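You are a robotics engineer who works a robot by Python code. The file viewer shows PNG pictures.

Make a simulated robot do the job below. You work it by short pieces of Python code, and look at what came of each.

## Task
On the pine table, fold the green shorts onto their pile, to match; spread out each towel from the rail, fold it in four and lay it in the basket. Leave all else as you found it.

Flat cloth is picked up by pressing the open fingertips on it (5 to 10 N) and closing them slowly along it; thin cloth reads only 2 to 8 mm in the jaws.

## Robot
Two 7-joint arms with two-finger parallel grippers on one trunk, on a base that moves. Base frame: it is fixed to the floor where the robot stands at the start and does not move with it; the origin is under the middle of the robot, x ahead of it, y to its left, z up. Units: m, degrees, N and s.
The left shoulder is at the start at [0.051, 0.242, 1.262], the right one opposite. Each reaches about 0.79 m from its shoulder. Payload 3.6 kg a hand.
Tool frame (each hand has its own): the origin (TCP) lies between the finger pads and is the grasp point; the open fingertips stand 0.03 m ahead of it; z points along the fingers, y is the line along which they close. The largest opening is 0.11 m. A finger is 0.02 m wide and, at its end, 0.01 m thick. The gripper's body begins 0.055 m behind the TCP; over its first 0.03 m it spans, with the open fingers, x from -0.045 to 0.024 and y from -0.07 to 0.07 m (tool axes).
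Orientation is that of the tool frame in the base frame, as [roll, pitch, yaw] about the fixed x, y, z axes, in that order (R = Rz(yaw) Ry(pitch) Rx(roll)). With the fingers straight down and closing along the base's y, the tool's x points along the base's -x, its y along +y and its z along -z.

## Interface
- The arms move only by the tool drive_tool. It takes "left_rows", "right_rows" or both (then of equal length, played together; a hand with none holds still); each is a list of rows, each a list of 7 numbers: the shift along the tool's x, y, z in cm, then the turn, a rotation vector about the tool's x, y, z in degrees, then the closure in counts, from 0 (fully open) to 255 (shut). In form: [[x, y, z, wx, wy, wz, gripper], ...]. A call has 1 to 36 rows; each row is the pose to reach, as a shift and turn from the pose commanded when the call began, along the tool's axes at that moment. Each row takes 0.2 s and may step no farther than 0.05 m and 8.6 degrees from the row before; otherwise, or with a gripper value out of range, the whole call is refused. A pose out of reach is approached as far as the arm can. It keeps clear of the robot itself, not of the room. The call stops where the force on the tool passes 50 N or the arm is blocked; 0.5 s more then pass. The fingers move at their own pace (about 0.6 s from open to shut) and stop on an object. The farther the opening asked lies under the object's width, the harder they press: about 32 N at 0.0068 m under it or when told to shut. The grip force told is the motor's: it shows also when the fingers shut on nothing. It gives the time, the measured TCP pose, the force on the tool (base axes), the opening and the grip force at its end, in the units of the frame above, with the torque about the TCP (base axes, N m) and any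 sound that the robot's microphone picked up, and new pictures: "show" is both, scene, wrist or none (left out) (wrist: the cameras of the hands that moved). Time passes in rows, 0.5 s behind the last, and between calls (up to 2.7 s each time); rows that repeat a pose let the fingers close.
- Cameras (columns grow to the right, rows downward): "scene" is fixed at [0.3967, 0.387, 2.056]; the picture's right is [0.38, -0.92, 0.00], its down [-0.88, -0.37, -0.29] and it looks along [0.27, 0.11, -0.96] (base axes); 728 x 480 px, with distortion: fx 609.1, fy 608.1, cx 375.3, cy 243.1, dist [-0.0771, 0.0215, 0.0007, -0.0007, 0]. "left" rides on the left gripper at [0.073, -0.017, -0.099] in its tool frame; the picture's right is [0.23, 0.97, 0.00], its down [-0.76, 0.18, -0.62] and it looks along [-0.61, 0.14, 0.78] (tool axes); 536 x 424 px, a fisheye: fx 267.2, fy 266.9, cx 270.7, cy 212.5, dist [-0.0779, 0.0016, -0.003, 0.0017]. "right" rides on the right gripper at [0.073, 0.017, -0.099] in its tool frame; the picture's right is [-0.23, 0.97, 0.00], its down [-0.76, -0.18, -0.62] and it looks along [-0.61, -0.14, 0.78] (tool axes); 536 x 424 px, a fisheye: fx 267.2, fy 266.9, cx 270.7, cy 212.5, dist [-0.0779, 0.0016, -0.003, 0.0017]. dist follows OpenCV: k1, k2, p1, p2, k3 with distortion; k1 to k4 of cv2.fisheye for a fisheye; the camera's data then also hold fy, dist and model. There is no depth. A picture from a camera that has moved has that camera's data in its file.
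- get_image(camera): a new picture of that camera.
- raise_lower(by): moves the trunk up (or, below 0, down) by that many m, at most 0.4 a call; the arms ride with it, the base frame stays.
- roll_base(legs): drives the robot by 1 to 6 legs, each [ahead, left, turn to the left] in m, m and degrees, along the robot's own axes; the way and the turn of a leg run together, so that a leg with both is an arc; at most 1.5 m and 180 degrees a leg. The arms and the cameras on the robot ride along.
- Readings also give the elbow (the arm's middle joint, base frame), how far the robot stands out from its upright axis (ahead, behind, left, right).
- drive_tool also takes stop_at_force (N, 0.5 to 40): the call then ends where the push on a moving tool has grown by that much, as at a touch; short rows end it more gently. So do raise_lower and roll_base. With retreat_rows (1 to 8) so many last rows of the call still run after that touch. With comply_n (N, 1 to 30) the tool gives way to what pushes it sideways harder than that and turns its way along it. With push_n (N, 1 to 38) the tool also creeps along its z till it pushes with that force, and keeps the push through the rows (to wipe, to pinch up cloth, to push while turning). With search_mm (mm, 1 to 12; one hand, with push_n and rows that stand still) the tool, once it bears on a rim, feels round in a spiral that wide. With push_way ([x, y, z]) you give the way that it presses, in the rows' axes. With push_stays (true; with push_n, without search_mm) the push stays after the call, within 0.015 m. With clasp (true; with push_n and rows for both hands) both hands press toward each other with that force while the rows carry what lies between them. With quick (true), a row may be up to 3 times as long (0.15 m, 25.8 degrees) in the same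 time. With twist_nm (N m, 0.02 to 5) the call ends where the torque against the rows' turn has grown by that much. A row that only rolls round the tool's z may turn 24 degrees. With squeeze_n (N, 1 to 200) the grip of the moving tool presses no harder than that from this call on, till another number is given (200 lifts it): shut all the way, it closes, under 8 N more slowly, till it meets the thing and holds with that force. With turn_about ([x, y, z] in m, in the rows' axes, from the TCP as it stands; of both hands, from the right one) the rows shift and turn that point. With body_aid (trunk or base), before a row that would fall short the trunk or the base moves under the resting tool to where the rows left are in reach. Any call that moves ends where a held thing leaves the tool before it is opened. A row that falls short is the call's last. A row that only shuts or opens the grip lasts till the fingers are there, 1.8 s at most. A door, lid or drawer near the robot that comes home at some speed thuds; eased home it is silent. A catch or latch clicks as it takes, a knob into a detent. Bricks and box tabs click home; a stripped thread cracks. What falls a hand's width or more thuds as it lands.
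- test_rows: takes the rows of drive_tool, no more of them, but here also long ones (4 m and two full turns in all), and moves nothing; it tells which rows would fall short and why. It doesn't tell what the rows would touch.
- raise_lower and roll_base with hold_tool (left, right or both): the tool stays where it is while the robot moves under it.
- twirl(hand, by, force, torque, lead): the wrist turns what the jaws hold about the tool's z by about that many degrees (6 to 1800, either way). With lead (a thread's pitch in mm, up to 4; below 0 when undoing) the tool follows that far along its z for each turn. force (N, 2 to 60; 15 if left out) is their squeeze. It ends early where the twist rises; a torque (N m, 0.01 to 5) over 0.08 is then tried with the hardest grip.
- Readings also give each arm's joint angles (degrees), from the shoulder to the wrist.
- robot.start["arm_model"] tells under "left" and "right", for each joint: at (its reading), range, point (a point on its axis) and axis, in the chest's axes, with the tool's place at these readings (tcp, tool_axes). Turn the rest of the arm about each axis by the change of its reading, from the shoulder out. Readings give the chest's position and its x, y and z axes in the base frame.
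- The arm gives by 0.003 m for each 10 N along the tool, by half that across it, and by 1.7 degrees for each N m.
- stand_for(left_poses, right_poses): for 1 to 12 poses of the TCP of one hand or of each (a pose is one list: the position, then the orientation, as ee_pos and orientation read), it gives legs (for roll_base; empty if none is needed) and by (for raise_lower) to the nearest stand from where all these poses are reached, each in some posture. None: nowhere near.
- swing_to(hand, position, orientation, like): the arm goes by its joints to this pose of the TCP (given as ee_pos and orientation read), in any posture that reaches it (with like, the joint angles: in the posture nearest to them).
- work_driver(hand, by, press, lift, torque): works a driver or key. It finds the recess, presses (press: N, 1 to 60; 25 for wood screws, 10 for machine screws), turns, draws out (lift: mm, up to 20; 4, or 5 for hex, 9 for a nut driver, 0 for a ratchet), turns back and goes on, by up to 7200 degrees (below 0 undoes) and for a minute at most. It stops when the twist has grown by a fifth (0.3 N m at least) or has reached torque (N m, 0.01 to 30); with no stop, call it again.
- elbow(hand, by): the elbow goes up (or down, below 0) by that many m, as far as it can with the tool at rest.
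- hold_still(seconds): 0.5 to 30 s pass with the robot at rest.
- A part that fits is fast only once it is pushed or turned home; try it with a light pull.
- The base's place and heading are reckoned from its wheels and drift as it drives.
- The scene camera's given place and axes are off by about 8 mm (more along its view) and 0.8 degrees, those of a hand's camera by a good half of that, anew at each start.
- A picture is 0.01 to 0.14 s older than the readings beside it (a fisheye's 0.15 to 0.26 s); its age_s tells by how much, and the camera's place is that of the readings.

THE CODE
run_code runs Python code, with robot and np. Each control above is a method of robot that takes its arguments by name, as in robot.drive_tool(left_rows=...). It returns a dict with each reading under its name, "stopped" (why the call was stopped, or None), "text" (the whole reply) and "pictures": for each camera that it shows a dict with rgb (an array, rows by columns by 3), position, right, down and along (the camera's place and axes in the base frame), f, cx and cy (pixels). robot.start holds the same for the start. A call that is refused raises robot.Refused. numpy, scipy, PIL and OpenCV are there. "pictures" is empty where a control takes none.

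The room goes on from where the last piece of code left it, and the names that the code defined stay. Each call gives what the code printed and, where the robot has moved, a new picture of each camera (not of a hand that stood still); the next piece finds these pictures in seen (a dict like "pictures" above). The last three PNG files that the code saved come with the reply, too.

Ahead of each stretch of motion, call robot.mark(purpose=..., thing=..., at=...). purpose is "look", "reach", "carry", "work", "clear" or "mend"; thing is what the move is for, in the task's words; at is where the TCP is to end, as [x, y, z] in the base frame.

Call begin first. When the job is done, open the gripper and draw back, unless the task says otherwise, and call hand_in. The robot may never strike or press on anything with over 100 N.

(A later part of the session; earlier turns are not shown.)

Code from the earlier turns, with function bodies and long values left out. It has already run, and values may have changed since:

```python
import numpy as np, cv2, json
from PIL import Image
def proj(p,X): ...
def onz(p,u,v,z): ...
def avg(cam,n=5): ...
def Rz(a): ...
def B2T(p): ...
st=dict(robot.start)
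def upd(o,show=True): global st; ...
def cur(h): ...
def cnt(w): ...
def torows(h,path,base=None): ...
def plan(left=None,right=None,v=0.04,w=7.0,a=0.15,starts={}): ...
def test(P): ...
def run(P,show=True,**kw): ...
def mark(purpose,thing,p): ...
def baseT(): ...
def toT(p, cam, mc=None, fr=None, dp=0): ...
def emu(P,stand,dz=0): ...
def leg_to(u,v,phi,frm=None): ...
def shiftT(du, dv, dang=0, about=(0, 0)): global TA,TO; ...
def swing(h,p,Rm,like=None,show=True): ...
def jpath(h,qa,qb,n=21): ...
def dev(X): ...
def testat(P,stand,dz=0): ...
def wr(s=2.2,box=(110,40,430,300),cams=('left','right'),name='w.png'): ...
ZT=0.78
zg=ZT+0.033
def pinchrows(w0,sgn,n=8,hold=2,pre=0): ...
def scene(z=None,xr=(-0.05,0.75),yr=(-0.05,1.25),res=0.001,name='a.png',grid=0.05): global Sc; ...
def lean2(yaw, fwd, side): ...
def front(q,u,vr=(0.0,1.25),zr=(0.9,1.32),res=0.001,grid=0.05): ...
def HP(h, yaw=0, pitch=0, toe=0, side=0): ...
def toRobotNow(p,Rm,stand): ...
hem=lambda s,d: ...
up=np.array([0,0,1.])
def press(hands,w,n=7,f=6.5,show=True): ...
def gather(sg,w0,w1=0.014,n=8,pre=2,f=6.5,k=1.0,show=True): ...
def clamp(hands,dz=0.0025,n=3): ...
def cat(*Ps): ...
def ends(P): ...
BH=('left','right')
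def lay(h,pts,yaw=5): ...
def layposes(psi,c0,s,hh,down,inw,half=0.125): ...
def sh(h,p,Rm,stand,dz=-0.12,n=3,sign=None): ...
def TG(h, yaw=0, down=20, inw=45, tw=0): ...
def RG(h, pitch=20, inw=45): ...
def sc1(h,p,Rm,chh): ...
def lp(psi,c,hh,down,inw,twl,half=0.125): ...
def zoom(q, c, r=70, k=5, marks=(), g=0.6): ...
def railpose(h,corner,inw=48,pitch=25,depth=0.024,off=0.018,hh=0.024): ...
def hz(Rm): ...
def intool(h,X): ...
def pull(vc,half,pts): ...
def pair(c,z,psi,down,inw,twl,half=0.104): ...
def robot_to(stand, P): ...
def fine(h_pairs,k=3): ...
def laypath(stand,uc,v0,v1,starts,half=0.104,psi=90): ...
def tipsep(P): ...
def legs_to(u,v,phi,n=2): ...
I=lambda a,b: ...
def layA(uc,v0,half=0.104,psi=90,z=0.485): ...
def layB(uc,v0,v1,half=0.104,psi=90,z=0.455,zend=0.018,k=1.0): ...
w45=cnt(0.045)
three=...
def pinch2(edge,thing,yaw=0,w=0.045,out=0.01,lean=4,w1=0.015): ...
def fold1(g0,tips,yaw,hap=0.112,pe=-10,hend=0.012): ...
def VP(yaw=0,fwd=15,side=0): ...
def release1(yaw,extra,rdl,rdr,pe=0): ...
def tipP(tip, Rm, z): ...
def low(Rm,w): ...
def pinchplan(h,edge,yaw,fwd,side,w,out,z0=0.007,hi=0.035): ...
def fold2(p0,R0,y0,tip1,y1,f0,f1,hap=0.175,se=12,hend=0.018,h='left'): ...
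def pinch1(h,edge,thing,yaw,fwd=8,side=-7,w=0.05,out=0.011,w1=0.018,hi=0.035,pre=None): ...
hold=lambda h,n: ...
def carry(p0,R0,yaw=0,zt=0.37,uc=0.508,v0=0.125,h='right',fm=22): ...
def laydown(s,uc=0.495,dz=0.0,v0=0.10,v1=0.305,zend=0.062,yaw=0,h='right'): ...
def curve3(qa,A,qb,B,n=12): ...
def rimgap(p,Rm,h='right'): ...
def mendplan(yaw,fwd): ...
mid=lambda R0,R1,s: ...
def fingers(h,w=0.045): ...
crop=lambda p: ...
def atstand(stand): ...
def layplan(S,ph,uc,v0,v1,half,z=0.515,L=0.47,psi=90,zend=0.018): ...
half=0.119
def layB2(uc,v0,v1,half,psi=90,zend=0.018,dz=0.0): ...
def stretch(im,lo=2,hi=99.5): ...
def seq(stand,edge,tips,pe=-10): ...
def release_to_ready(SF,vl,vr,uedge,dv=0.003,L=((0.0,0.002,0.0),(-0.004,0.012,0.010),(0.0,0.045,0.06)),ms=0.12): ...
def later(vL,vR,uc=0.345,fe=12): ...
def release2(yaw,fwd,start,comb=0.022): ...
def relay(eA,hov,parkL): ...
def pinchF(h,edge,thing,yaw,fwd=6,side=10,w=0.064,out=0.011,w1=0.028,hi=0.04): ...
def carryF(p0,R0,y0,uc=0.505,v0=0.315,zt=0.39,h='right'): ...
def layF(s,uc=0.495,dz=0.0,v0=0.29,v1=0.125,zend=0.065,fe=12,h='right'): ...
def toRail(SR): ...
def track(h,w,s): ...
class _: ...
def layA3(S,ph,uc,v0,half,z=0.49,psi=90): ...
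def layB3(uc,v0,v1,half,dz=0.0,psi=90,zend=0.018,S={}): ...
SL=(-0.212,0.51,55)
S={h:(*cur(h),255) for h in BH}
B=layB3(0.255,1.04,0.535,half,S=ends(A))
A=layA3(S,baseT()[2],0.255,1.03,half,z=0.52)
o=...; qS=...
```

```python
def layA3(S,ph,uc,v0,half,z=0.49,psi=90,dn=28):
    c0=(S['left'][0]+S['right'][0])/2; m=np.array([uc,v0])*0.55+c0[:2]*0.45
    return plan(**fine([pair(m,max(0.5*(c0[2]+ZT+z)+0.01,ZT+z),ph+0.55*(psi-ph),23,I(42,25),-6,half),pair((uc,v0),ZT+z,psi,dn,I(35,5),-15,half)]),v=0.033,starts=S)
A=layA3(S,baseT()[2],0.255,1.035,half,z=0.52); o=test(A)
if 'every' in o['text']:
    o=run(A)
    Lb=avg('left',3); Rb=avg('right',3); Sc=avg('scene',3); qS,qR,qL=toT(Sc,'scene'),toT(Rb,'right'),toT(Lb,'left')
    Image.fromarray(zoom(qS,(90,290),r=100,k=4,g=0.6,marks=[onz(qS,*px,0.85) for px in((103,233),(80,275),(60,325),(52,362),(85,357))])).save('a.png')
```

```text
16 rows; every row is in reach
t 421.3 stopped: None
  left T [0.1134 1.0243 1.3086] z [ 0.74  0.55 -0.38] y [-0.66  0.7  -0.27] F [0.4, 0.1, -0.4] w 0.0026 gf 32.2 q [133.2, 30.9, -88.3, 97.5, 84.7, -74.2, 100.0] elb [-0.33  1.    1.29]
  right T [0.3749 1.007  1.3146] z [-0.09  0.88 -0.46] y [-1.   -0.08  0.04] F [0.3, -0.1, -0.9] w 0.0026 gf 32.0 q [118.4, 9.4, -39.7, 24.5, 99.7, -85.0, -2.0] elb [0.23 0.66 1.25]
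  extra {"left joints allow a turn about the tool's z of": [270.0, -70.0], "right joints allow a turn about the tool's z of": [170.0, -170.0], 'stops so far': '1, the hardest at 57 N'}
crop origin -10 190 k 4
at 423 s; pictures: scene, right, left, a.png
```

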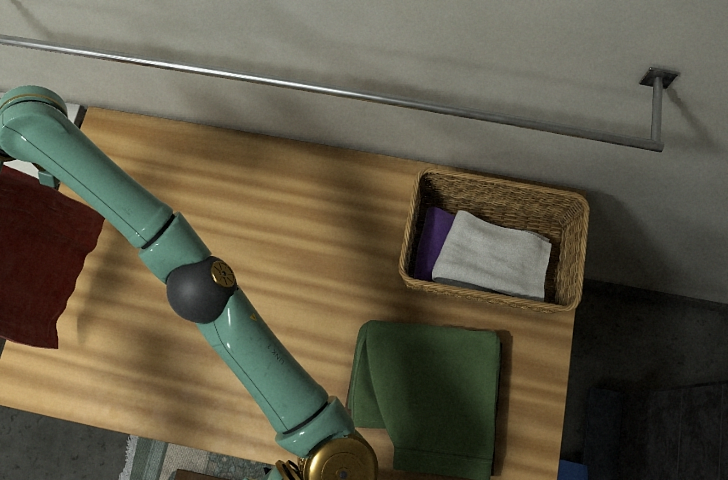

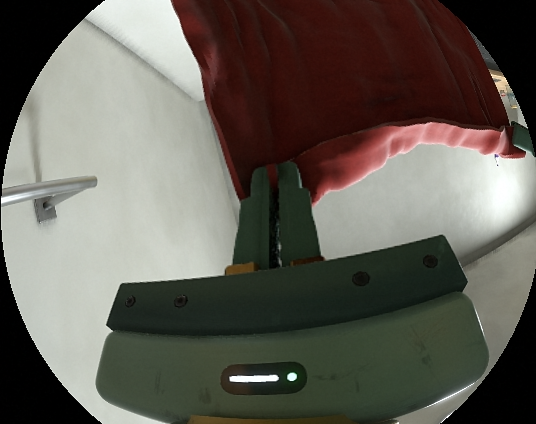

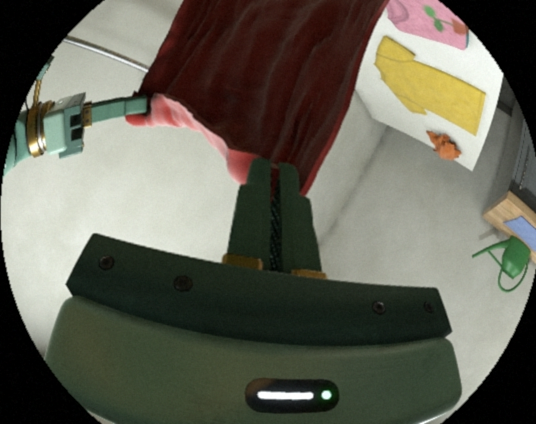

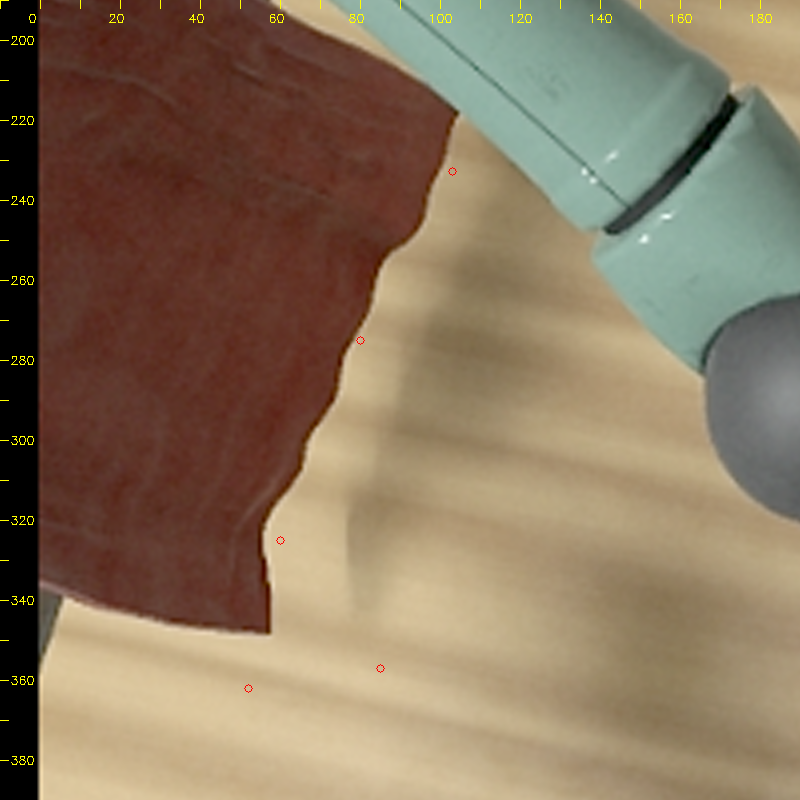

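```python
Sc=avg('scene',3); qS=toT(Sc,'scene'); p,Rm=cur('right'); cam=p+Rm@[0.073,0.017,-0.099]
Image.fromarray(np.hstack([zoom(qS,(90,290),r=100,k=4,g=0.6,marks=[onz(qS,*px,0.85) for px in((104,218),(57.5,348),(80,343))]),zoom(qS,cam,r=50,k=8,g=0.6,marks=[cam,B2T(st['right_elbow'])])])).save('a.png')
print([onz(qS,*px,0.84).round(3) for px in((104,218),(76,280),(57.5,348))], proj(qS,B2T(st['right_elbow'])))
```

```text
crop origin -10 190 k 4
crop origin -7 114 k 8
[array([0.423, 1.02 , 0.84 ]), array([0.282, 1.037, 0.84 ]), array([0.14, 1.03, 0.84])] [[181.7562 297.5535]]
at 423 s; pictures: a.png
```

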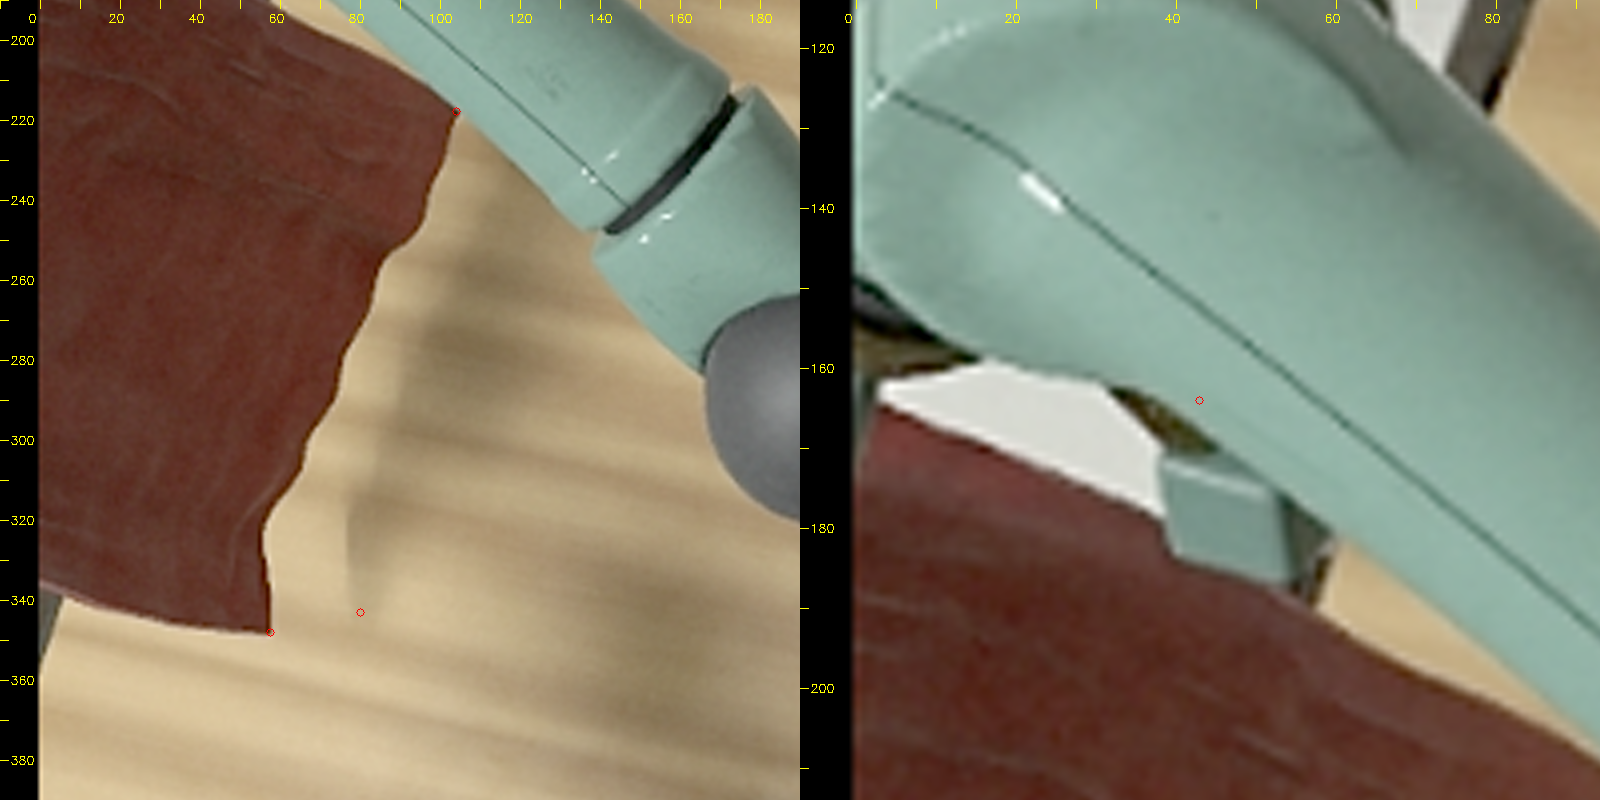

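```python
def layB3(u0,u1,v0,v1,half,dz=0.0,psi=90,zend=0.018,S={}):
    D=v0-v1; pts=((0.005,0.465+dz,31,-15),(0.05,0.441+dz,35,-16),(0.13,0.415+dz,42,-18),(0.26,0.362+dz,53,-21),(0.51,0.252+dz/2,68,-27),(0.76,0.138,85,-34),(1,zend,100,-40))
    return plan(**fine([pair((u0+(u1-u0)*s+(0.006 if s<0.01 else 0),v0-D*s),ZT+zz,psi,dn,I(35-10*s,5+5*s),tw,half) for s,zz,dn,tw in pts]),v=0.03,starts=S)
B=layB3(0.232,0.255,1.045,0.535,half,dz=0.02); o=test(B)
if 'every' in o['text']:
    mark('work','red towel',B['right'][-1][0]); o=run(B)
    Lb=avg('left',3); Rb=avg('right',3); scene(xr=(0.0,0.55),yr=(0.35,1.15),res=0.0008,name='s.png')
```

```text
28 rows; every row is in reach
t 429.7 stopped: None
  left T [0.1268 0.5455 0.825 ] z [ 0.22 -0.39 -0.89] y [-0.74  0.53 -0.41] F [0.1, 0.3, 0.0] w 0.0026 gf 31.6 q [82.8, -18.3, -105.1, 92.5, 88.9, -63.0, 129.5] elb [-0.1   0.87  1.04]
  right T [0.3795 0.5444 0.8262] z [-0.17 -0.17 -0.97] y [-0.99  0.03  0.17] F [0.4, 0.0, -0.6] w 0.0026 gf 32.0 q [56.6, 78.1, -62.0, 105.4, 119.2, -108.7, 25.7] elb [0.32 0.33 1.08]
  extra {"left joints allow a turn about the tool's z of": [300.0, -40.0], "right joints allow a turn about the tool's z of": [150.0, -190.0], 'stops so far': '1, the hardest at 57 N'}
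at 430 s; pictures: scene, right, left, s.png
```

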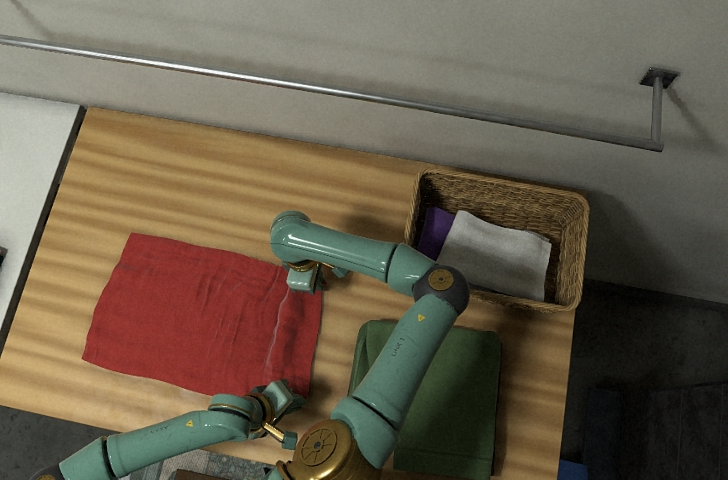

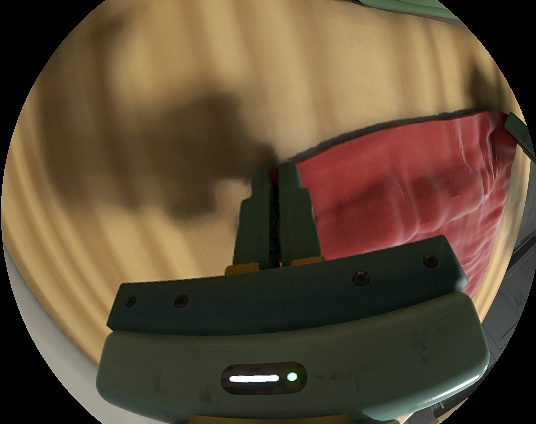

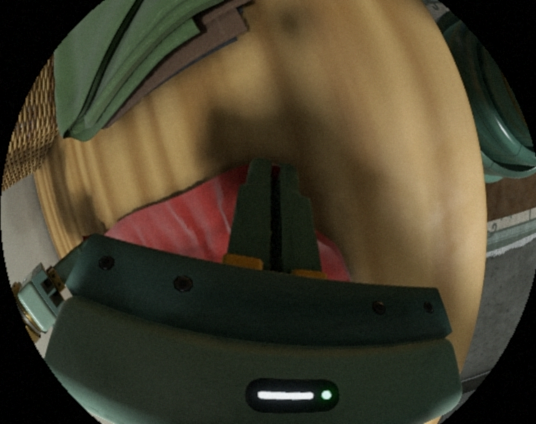

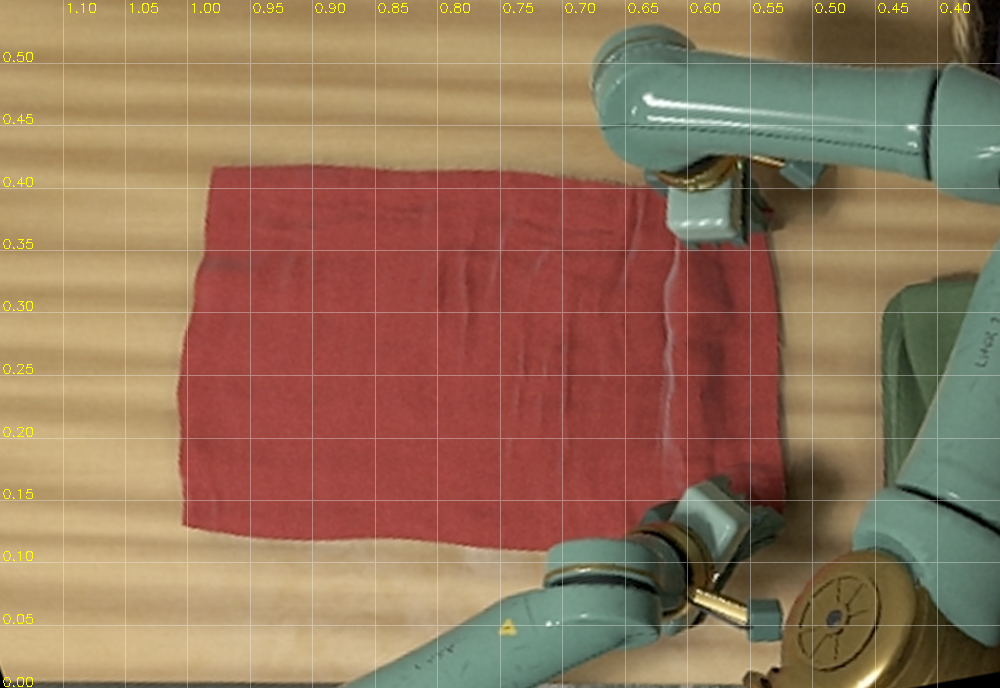

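```python
def later(vL,vR,uc=0.34,fe=14):
    T=lambda u,v,z,yaw,fw,sd:(tipP((u,v),VP(yaw,fw,sd),z),VP(yaw,fw,sd),255)
    park=(np.array([0.25,0.3,1.0]),VP(-4,14,4),255); pl=(np.array([0.27,0.9,1.02]),VP(0,18,-4),255)
    Lf=[T(uc+0.02,vL-0.015,0.08,-10,8,-5),T(uc+0.02,vL-0.015,0.006,-10,8,-7),T(uc,(vL+vR)/2,0.175,-5,13,0),T(uc,vR+0.025,0.018,-4,15,0),T(uc,vR,0.021,-4,15,-3),T(0.3,0.7,0.2,0,18,-4),pl,pl,pl,pl,pl,pl]
    Rt=[park]*6+[T(uc,vR+0.02,0.08,-5,8,10),T(uc,vR+0.018,0.008,-5,6,10),T(0.37,0.5,0.3,0,12,5),T(0.5,0.31,0.38,0,15,6),T(0.495,0.25,0.27,0,14,12),T(0.498,0.125,0.10,0,fe,-4)]
    return {'left':Lf,'right':Rt}
edge={'left':(0.125,0.968),'right':(0.105,0.555)}; tips={'left':(0.395,0.948),'right':(0.378,0.535)}
for stand in((-0.204,0.58,6),(-0.204,0.60,6),(-0.204,0.60,3),(-0.204,0.62,2)):
  for pe in(-8,0):
    R0,Q=seq(stand,edge,tips,pe); Q=cat(Q,emu(later(0.995,0.51),stand))
    t=robot.test_rows(**{h+'_rows':torows(h,Q[h]) for h in BH})['text']
    print(stand,pe,len(Q['left']),' | '.join(x[:150] for x in t.split('\n')))
```

```text
(-0.204, 0.58, 6) -8 33 every row is in reach
(-0.204, 0.58, 6) 0 33 every row is in reach
(-0.204, 0.6, 6) -8 32 every row is in reach
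(-0.204, 0.6, 6) 0 32 every row is in reach
(-0.204, 0.6, 3) -8 33 every row is in reach
(-0.204, 0.6, 3) 0 33 every row is in reach
(-0.204, 0.62, 2) -8 32 right hand would fall short: row 30, 32 (row 30: the arm is stretched; short by 0.008 m and 0.0 degrees; the last pose is in reach with the trunk move
(-0.204, 0.62, 2) 0 32 right hand would fall short: row 30, 32 (row 30: the arm is stretched; short by 0.008 m and 0.0 degrees; the last pose is in reach with the trunk move
at 430 s; pictures: scene
```

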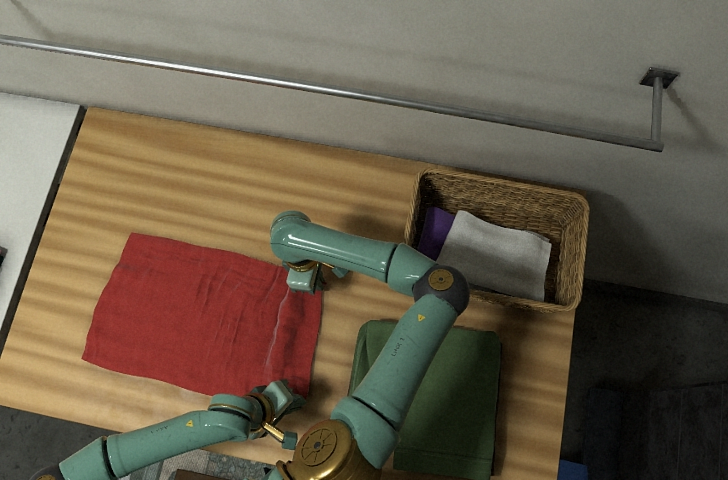

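```python
SG=(-0.204,0.595,4.5)
R0=release_to_ready(SG,0.968,0.555,{'left':0.125,'right':0.105}); o=test(R0)
if 'every' in o['text']:
    mark('clear','red towel',R0['right'][-1][0]); o=run(R0)
    if not o['stopped']:
        mark('reach','red towel',np.array([0.125,0.555,zg+0.085])); o=upd(robot.roll_base(legs=legs_to(*SG))); print(baseT())
    Lb=avg('left',3); Rb=avg('right',3); Sc=avg('scene',3); three((0.03,0.5),(0.42,1.06),res=0.0009)
```

```text
24 rows; every row is in reach
t 436.1 stopped: None
  left T [-0.2659  1.0202  0.8876] z [ 0.06  0.08 -0.99] y [0.65 0.75 0.1 ] F [0.4, 0.0, 0.0] w 0.0455 gf 0.0 q [86.0, 84.1, -91.1, 128.3, 101.2, -86.8, -23.4] elb [-0.57  0.96  1.12]
  right T [0.0338 0.7366 0.8981] z [ 0.07  0.08 -0.99] y [-0.65 -0.75 -0.1 ] F [0.2, 0.2, 0.0] w 0.0449 gf 0.1 q [81.6, 19.5, -85.9, 130.0, 116.5, -130.2, 69.8] elb [0.26 0.63 1.04]
  extra {"left joints allow a turn about the tool's z of": [150.0, -180.0], "right joints allow a turn about the tool's z of": [110.0, -260.0], 'stops so far': '1, the hardest at 57 N'}
t 439.7 stopped: None
  left T [0.1438 0.9642 0.8868] z [ 0.1  0.  -1. ] y [1.  0.  0.1] F [0.2, 0.0, 0.3] w 0.0455 gf 0.0 q [86.1, 84.7, -91.0, 129.8, 101.0, -87.2, -22.3] elb [-0.11  1.15  1.12]
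  right T [0.1265 0.5522 0.8973] z [ 0.1  -0.   -0.99] y [-0.99  0.01 -0.1 ] F [0.2, 0.0, -0.3] w 0.0449 gf 0.0 q [82.0, 19.9, -86.2, 131.4, 116.5, -130.2, 70.9] elb [0.19 0.31 1.04]
  extra {'stops so far': '1, the hardest at 57 N'}
(np.float64(-0.2078393258582997), np.float64(0.5930104149020237), np.float64(5.0100489852083))
at 440 s; pictures: scene, right, left, a.png
```

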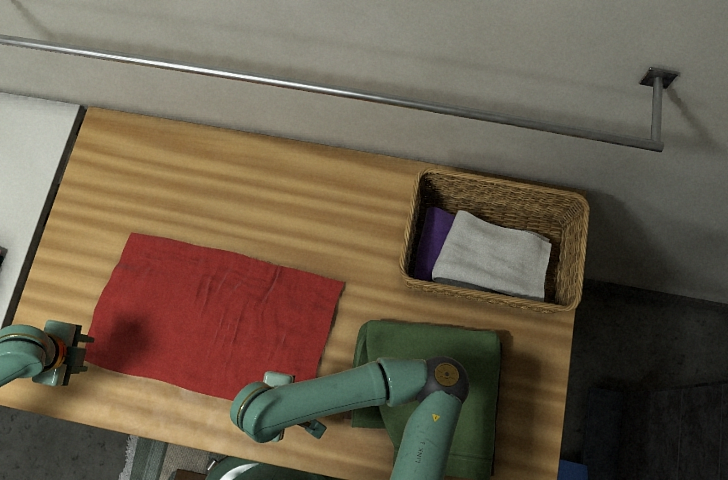

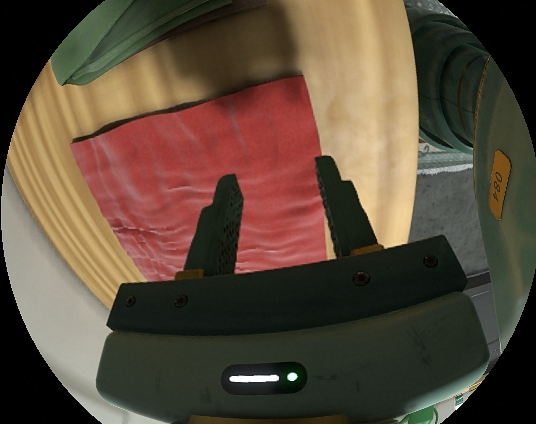

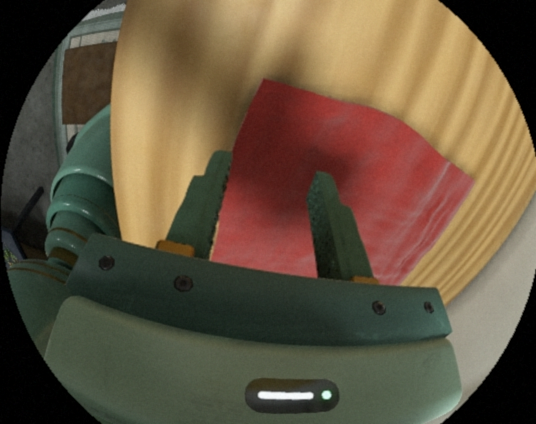

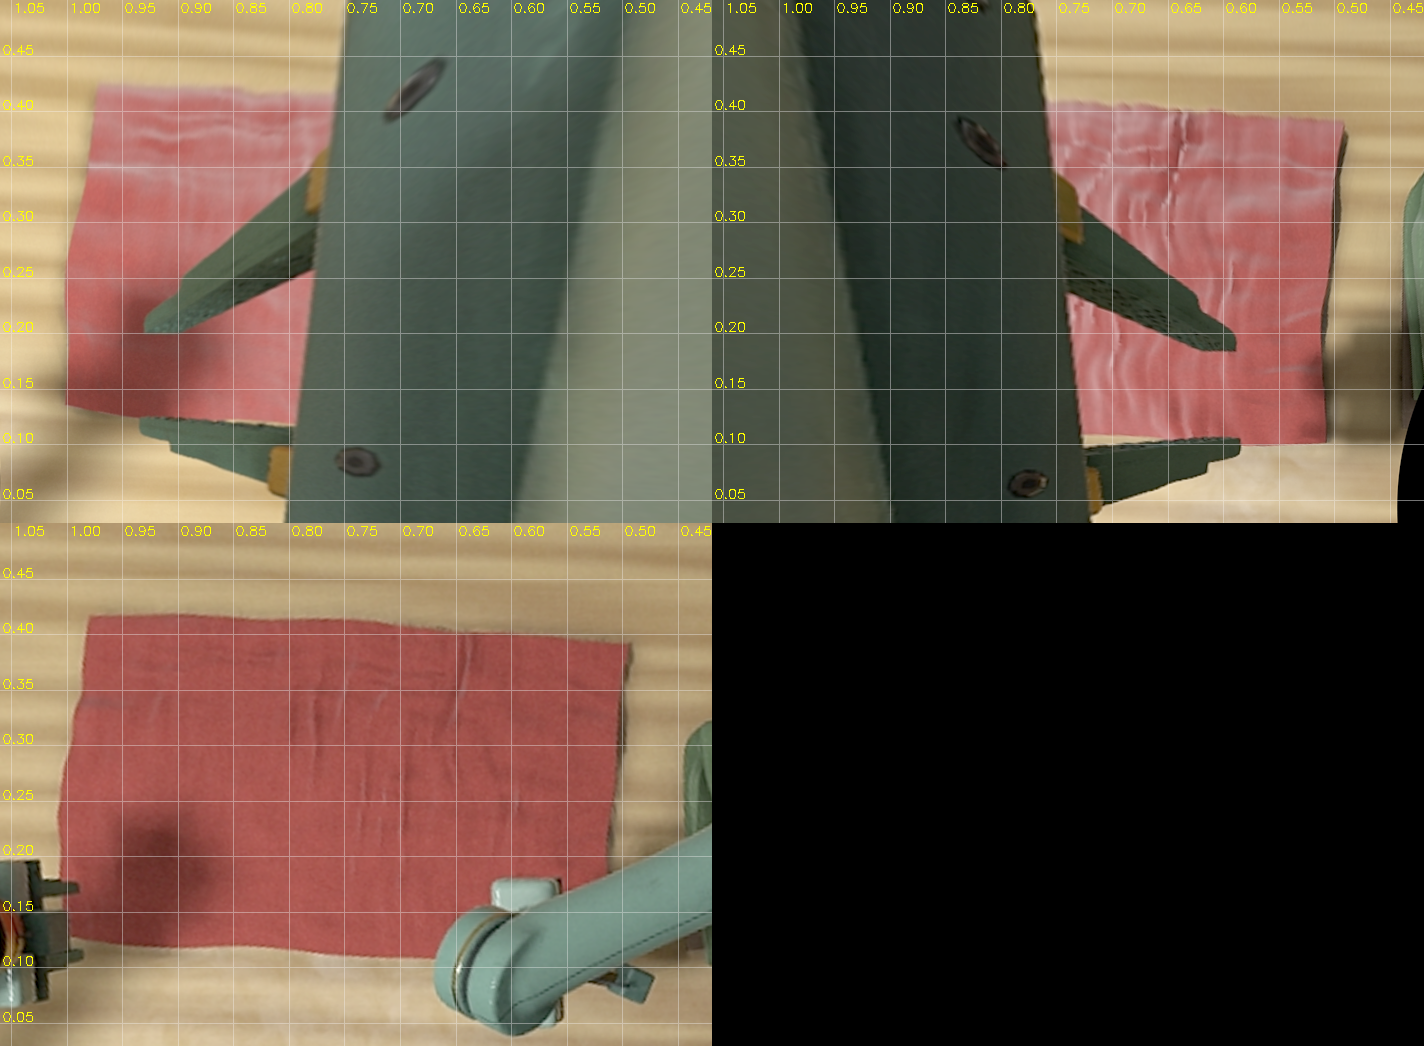

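```python
yw=-4.0; fw_=Rz(yw)@[1,0,0]
edge={'left':(0.128,0.962),'right':(0.100,0.547)}
tips={'left':tuple(np.array(edge['left'])+0.268*fw_[:2]),'right':tuple(np.array(edge['right'])+0.275*fw_[:2])}
o=pinch2(edge,'red towel',yw); wr()
```

```text
4 rows; every row is in reach
t 443.2 stopped: None
  left T [0.1399 0.9633 0.813 ] z [ 0.08 -0.   -1.  ] y [ 0.99 -0.07  0.08] F [-0.3, 0.2, 6.4] w 0.0452 gf 0.0 q [76.4, 79.8, -94.8, 123.9, 88.1, -75.9, -28.2] elb [-0.09  1.15  1.1 ]
  right T [0.1046 0.5456 0.8116] z [ 0.07 -0.   -1.  ] y [-0.99  0.07 -0.07] F [1.1, 0.8, 5.5] w 0.0446 gf 0.1 q [65.6, 22.4, -89.8, 128.7, 97.7, -128.3, 67.1] elb [0.15 0.29 0.96]
  extra {'left_mean force': [0.08, 0.16, 1.17], 'right_mean force': [0.25, 0.14, 0.29], "left joints allow a turn about the tool's z of": [150.0, -190.0], "right joints allow a turn about the tool's z of": [110.0, -240.0], 'stops so far': '1, the hardest at 57 N'}
t 445.3 stopped: None
  left T [0.1548 0.9619 0.8128] z [ 0.07 -0.   -1.  ] y [ 0.99 -0.07  0.07] F [-1.9, -0.7, 6.4] w 0.0135 gf 0.1 q [76.9, 77.3, -93.9, 121.3, 89.9, -77.2, -28.6] elb [-0.08  1.15  1.1 ]
  right T [0.119  0.5448 0.8116] z [ 0.07 -0.   -1.  ] y [-1.    0.07 -0.07] F [-2.3, -0.4, 6.1] w 0.0132 gf 0.7 q [65.8, 23.2, -88.2, 126.8, 97.7, -127.2, 63.5] elb [0.15 0.29 0.97]
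  extra {"left joints allow a turn about the tool's z of": [150.0, -190.0], "right joints allow a turn about the tool's z of": [110.0, -240.0], 'stops so far': '1, the hardest at 57 N'}
t 446.3 stopped: None
  left T [0.1554 0.9615 0.8136] z [ 0.08 -0.   -1.  ] y [ 0.99 -0.07  0.07] F [-0.6, -0.5, 3.5] w 0.0043 gf 32.0 q [76.9, 77.4, -93.9, 121.5, 89.8, -77.3, -28.5] elb [-0.08  1.15  1.1 ]
  right T [0.12   0.5444 0.8123] z [ 0.08 -0.   -1.  ] y [-0.99  0.06 -0.08] F [-0.3, 0.8, 4.6] w 0.0046 gf 6.1 q [65.8, 23.4, -88.2, 127.2, 97.4, -127.3, 63.5] elb [0.15 0.29 0.97]
  extra {'left_mean force': [-0.64, -0.18, 4.07], 'right_mean force': [-0.6, 0.56, 4.75], "left joints allow a turn about the tool's z of": [150.0, -190.0], "right joints allow a turn about the tool's z of": [110.0, -240.0], 'stops so far': '1, the hardest at 57 N'}
at 446 s; pictures: scene, right, left, w.png
```

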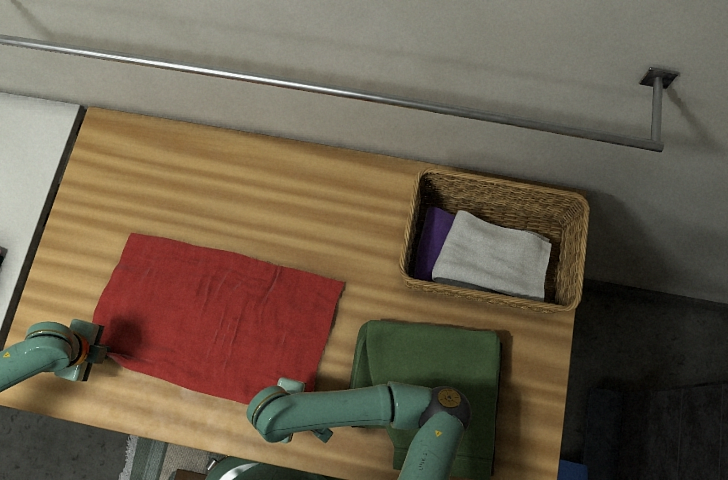

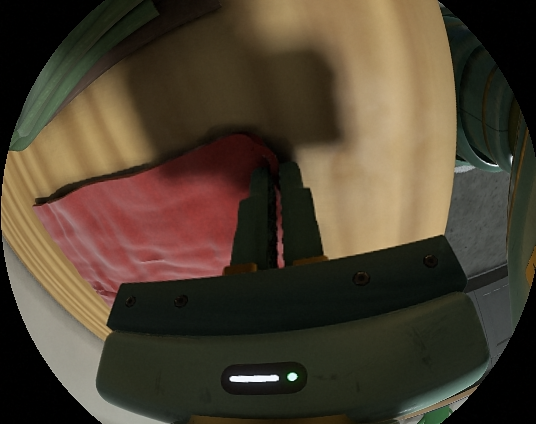

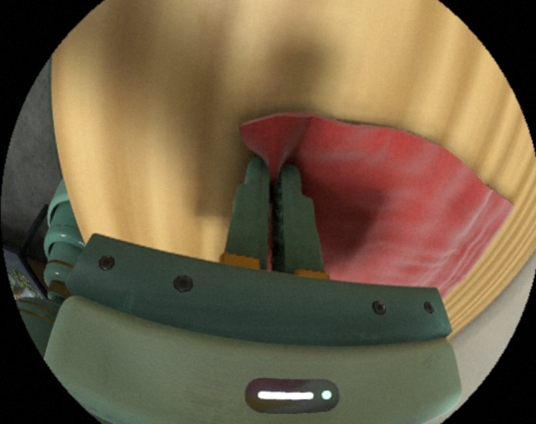

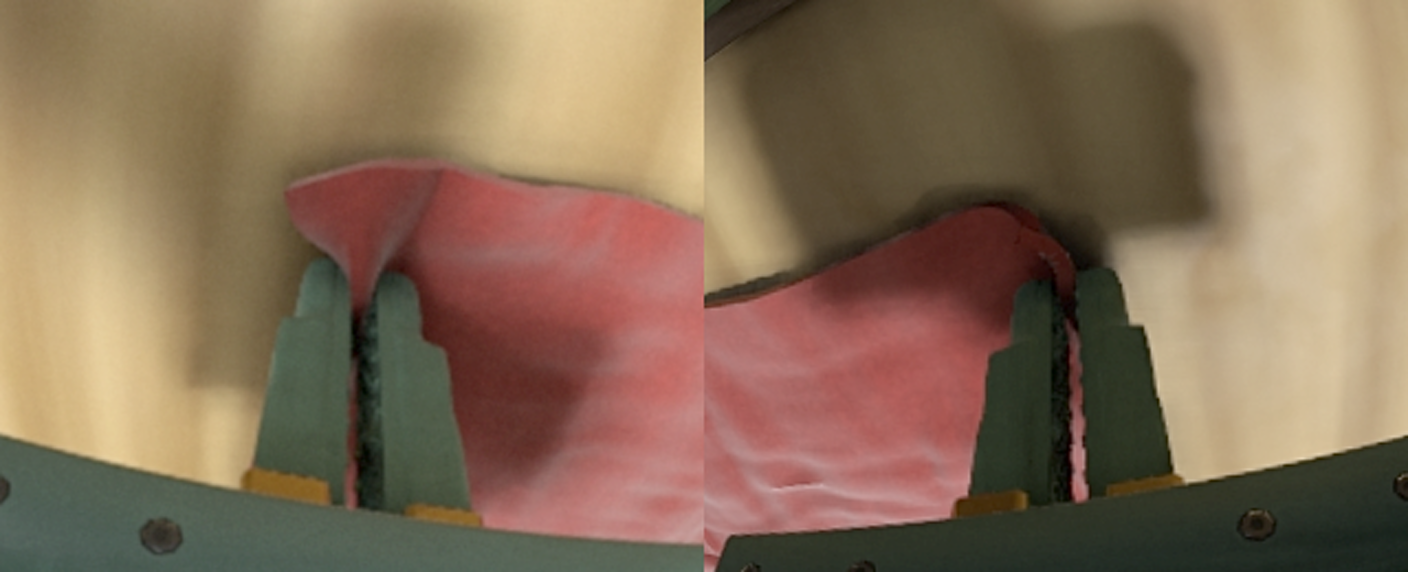

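```python
g0={h:cur(h)[0] for h in BH}
F=fold1(g0,tips,yw,hap=0.108,pe=-5); o=test(F)
if 'every' in o['text']:
    mark('work','red towel',F['right'][-1][0]); o=run(F)
    Lb=avg('left',3); Rb=avg('right',3); Sc=avg('scene',3); three((0.15,0.5),(0.42,1.06),z=ZT+0.008,res=0.0009)
```

```text
15 rows; every row is in reach
t 450.5 stopped: None
  left T [0.4006 0.9439 0.8232] z [-0.09  0.01 -1.  ] y [ 0.99 -0.07 -0.09] F [0.1, -0.5, 0.2] w 0.0043 gf 32.2 q [84.9, 27.6, -83.2, 42.0, 113.5, -100.0, -53.9] elb [0.13 0.99 1.06]
  right T [0.3736 0.5263 0.8221] z [-0.08  0.   -1.  ] y [-0.99  0.07  0.08] F [-0.4, 0.1, 0.2] w 0.004 gf 4.7 q [72.2, 12.5, -63.3, 66.5, 101.4, -122.7, 7.6] elb [0.18 0.34 1.  ]
  extra {"left joints allow a turn about the tool's z of": [120.0, -230.0], "right joints allow a turn about the tool's z of": [170.0, -180.0], 'stops so far': '1, the hardest at 57 N'}
at 451 s; pictures: scene, right, left, a.png
```

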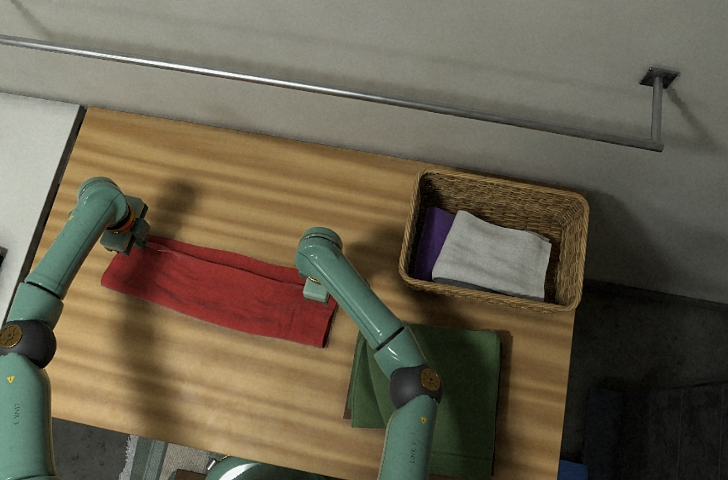

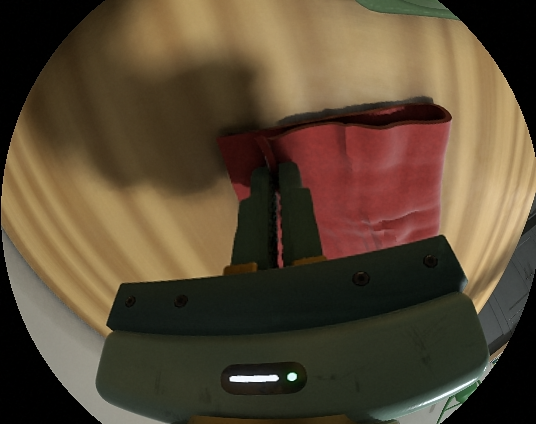

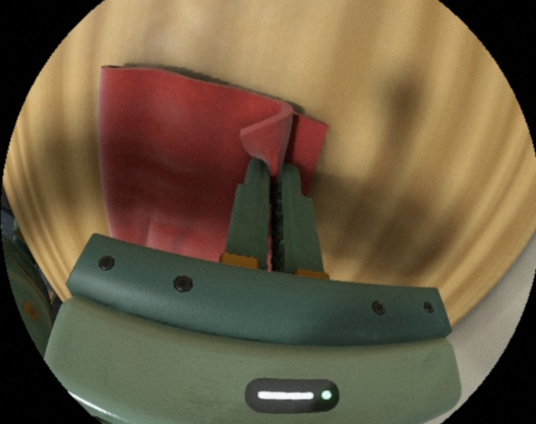

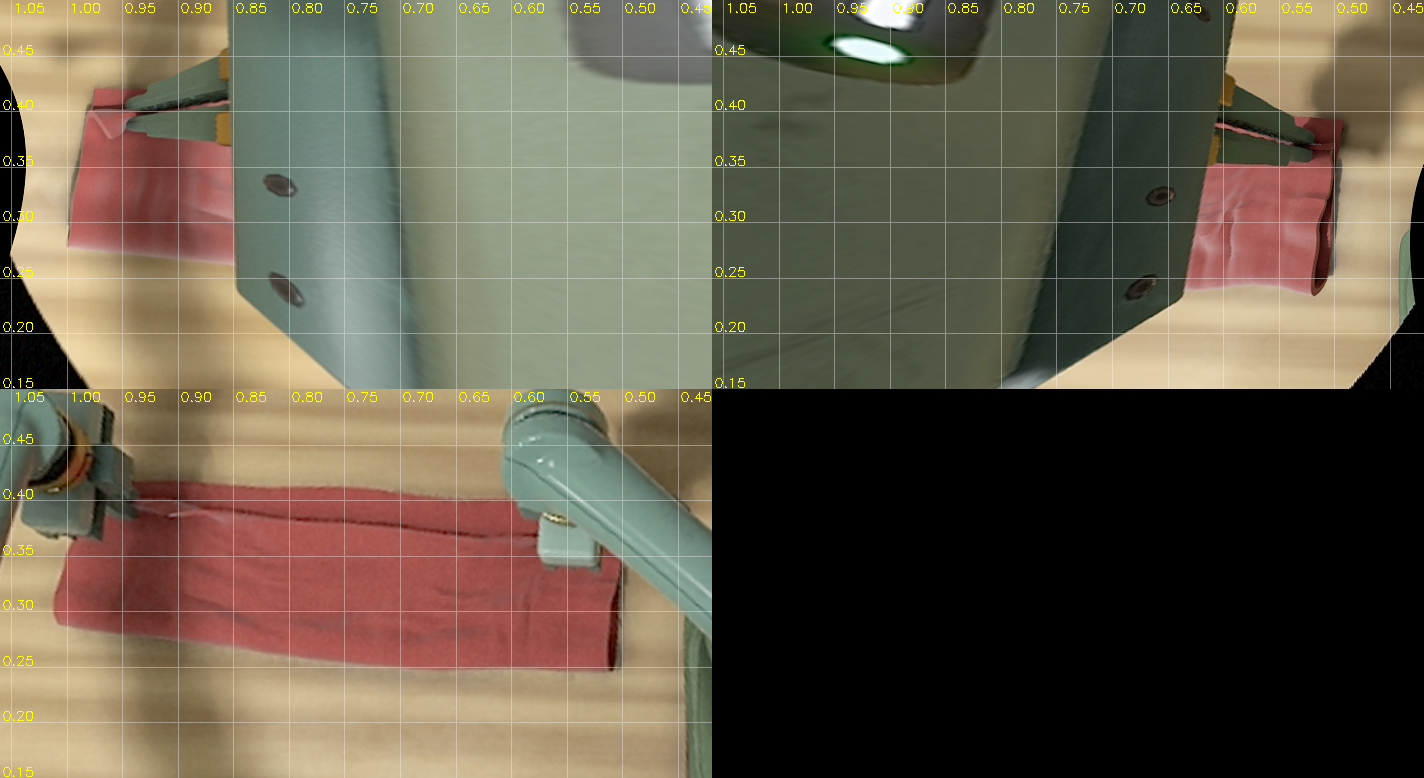

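```python
def release1(yaw,extra,rdl,rdr,pe=0,lift={'left':0.0,'right':0.003}):
    f=Rz(yaw)@[1,0,0]; W={}
    for h,rd in(('left',rdl),('right',rdr)):
        p,Rm=cur(h); tip=p+0.03*Rm[:,2]+extra[h]*f+lift[h]*up; T=lambda d,z,pt:(tip+d*f+z*up-0.03*HP(h,yaw,pt)[:,2],HP(h,yaw,pt))
        W[h]=[(*T(0.0,0.001,pe-5),255),(*T(0.004,0.0,pe-3),cnt(0.028)),(*T(0.028,0.004,pe+5),cnt(0.034)),(*T(0.02,0.06,pe+10),w45),(*rd,w45)]
    return plan(**W,v=0.025,w=8,a=0.1)
gL,RL,_=pinchplan('left',(0.355,0.99),-10,8,-7,0.05,0.011)
parkR=(np.array([0.26,0.32,0.99]),VP(-4,14,4))
P=release1(yw,{'left':0.005,'right':0.017},(gL+0.08*up,RL),parkR,pe=3); o=test(P)
print(round(min(rimgap(a,b) for a,b,_ in P['right']),3))
if 'every' in o['text']:
    mark('clear','red towel',gL+0.08*up); o=run(P)
    Lb=avg('left',3); Rb=avg('right',3); Sc=avg('scene',3); three((0.15,0.5),(0.42,1.06),z=ZT+0.008,res=0.0009)
```

```text
18 rows; every row is in reach
0.067
t 455.5 stopped: None
  left T [0.3501 0.9843 0.8973] z [ 0.11 -0.14 -0.98] y [ 0.17  0.98 -0.12] F [0.5, 0.3, 0.2] w 0.0459 gf 0.1 q [93.9, 54.6, -91.5, 77.3, 119.7, -86.1, 32.2] elb [0.04 1.1  1.11]
  right T [0.2592 0.3201 0.991 ] z [ 0.24  0.05 -0.97] y [0.07 1.   0.07] F [0.2, 0.3, -0.5] w 0.0436 gf 0.2 q [85.4, 67.8, -63.8, 129.6, 119.8, -117.2, 107.4] elb [0.06 0.1  1.11]
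  extra {"left joints allow a turn about the tool's z of": [210.0, -140.0], "right joints allow a turn about the tool's z of": [70.0, -300.0], 'stops so far': '1, the hardest at 57 N'}
at 456 s; pictures: scene, right, left, a.png
```

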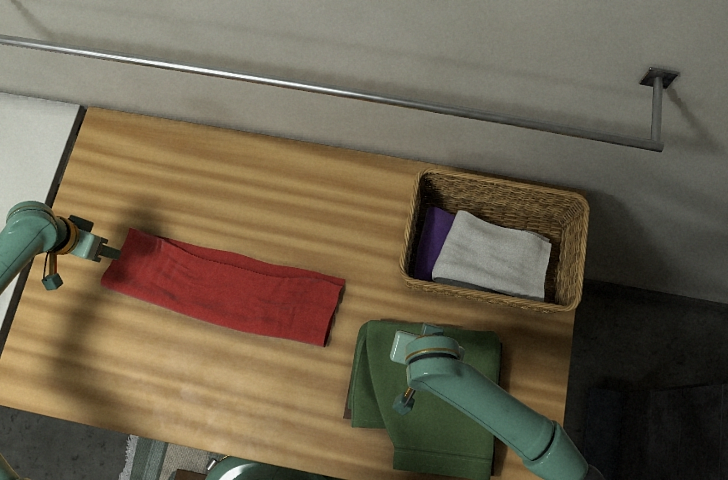

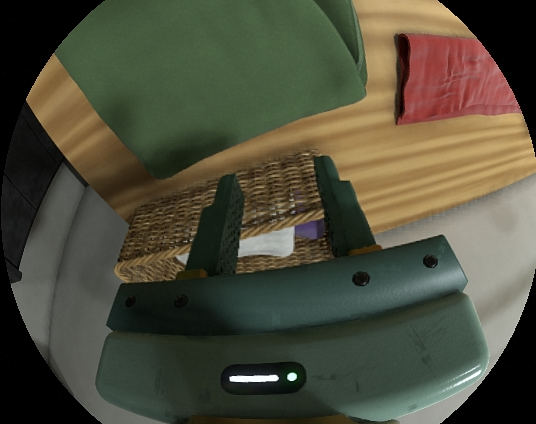

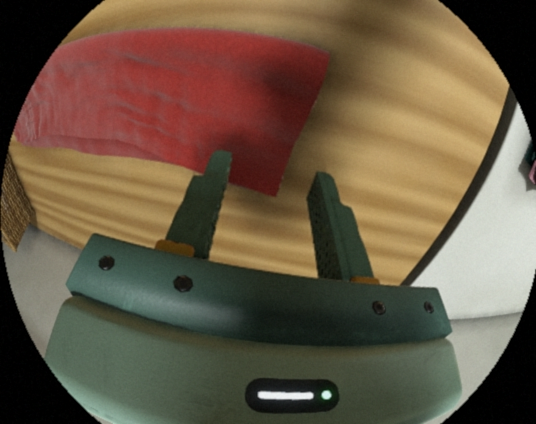

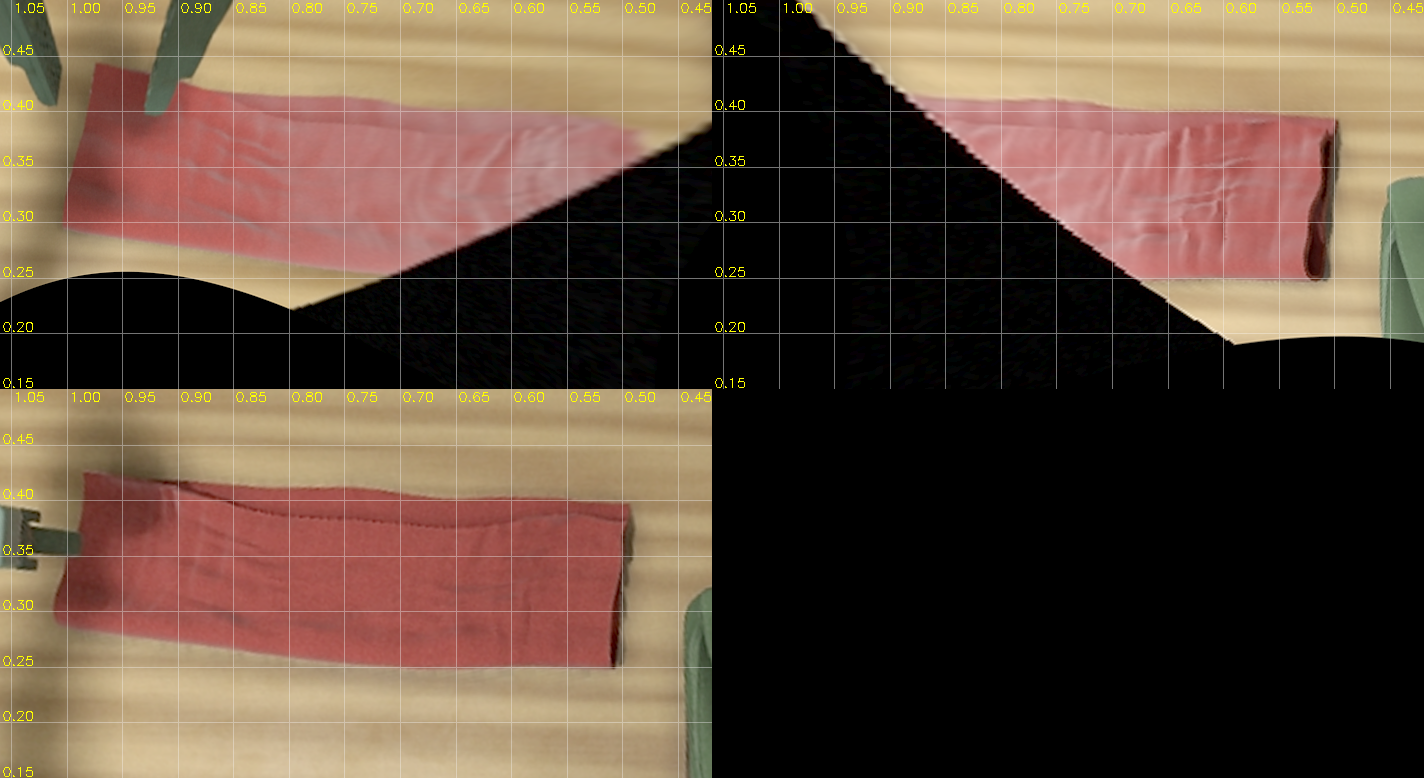

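```python
o=pinch1('left',(0.36,0.992),'red towel',-10,fwd=8,out=0.012)
wr(cams=('left',),s=2.5)
```

```text
4 rows; every row is in reach
t 458.4 stopped: None
  left T [0.3554 0.985  0.8158] z [ 0.12 -0.14 -0.98] y [ 0.17  0.98 -0.12] F [-1.8, 1.8, 7.4] w 0.0488 gf 0.2 q [83.9, 49.7, -90.3, 68.8, 113.8, -76.1, 23.9] elb [0.05 1.08 1.07]
  right T [0.2596 0.32   0.991 ] z [ 0.24  0.05 -0.97] y [0.07 1.   0.07] F [0.4, 0.4, -0.7] w 0.0436 gf 0.0 q [85.4, 67.6, -63.8, 129.4, 119.8, -117.2, 107.3] elb [0.06 0.1  1.11]
  extra {'left_mean force': [-0.64, 0.61, 2.77], 'right_mean force': [0.42, 0.3, -0.65], "left joints allow a turn about the tool's z of": [200.0, -150.0], 'stops so far': '1, the hardest at 57 N'}
t 460.1 stopped: None
  left T [0.3536 0.969  0.8157] z [ 0.11 -0.14 -0.98] y [ 0.17  0.98 -0.12] F [0.3, 1.8, 5.2] w 0.0165 gf 1.9 q [84.1, 49.5, -90.7, 71.6, 112.7, -75.7, 27.3] elb [0.05 1.08 1.07]
  right T [0.2597 0.3201 0.991 ] z [ 0.24  0.05 -0.97] y [0.07 1.   0.07] F [0.1, 0.2, -0.7] w 0.0436 gf 0.2 q [85.4, 67.7, -63.8, 129.4, 119.8, -117.2, 107.3] elb [0.06 0.1  1.11]
  extra {"left joints allow a turn about the tool's z of": [200.0, -160.0], 'stops so far': '1, the hardest at 57 N'}
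t 461.4 stopped: None
  left T [0.3534 0.9683 0.816 ] z [ 0.12 -0.15 -0.98] y [ 0.17  0.98 -0.13] F [0.2, 0.4, 4.7] w 0.0109 gf 29.7 q [84.0, 49.7, -90.5, 71.8, 112.9, -75.6, 27.0] elb [0.05 1.08 1.07]
  right T [0.2597 0.3198 0.9911] z [ 0.24  0.05 -0.97] y [0.07 1.   0.07] F [0.1, 0.2, -0.7] w 0.0436 gf 0.0 q [85.4, 67.7, -63.8, 129.5, 119.8, -117.2, 107.3] elb [0.06 0.1  1.11]
  extra {'left_mean force': [0.39, -0.16, 4.35], 'right_mean force': [0.13, 0.18, -0.64], "left joints allow a turn about the tool's z of": [200.0, -160.0], 'stops so far': '1, the hardest at 57 N'}
at 461 s; pictures: scene, left, w.png
```

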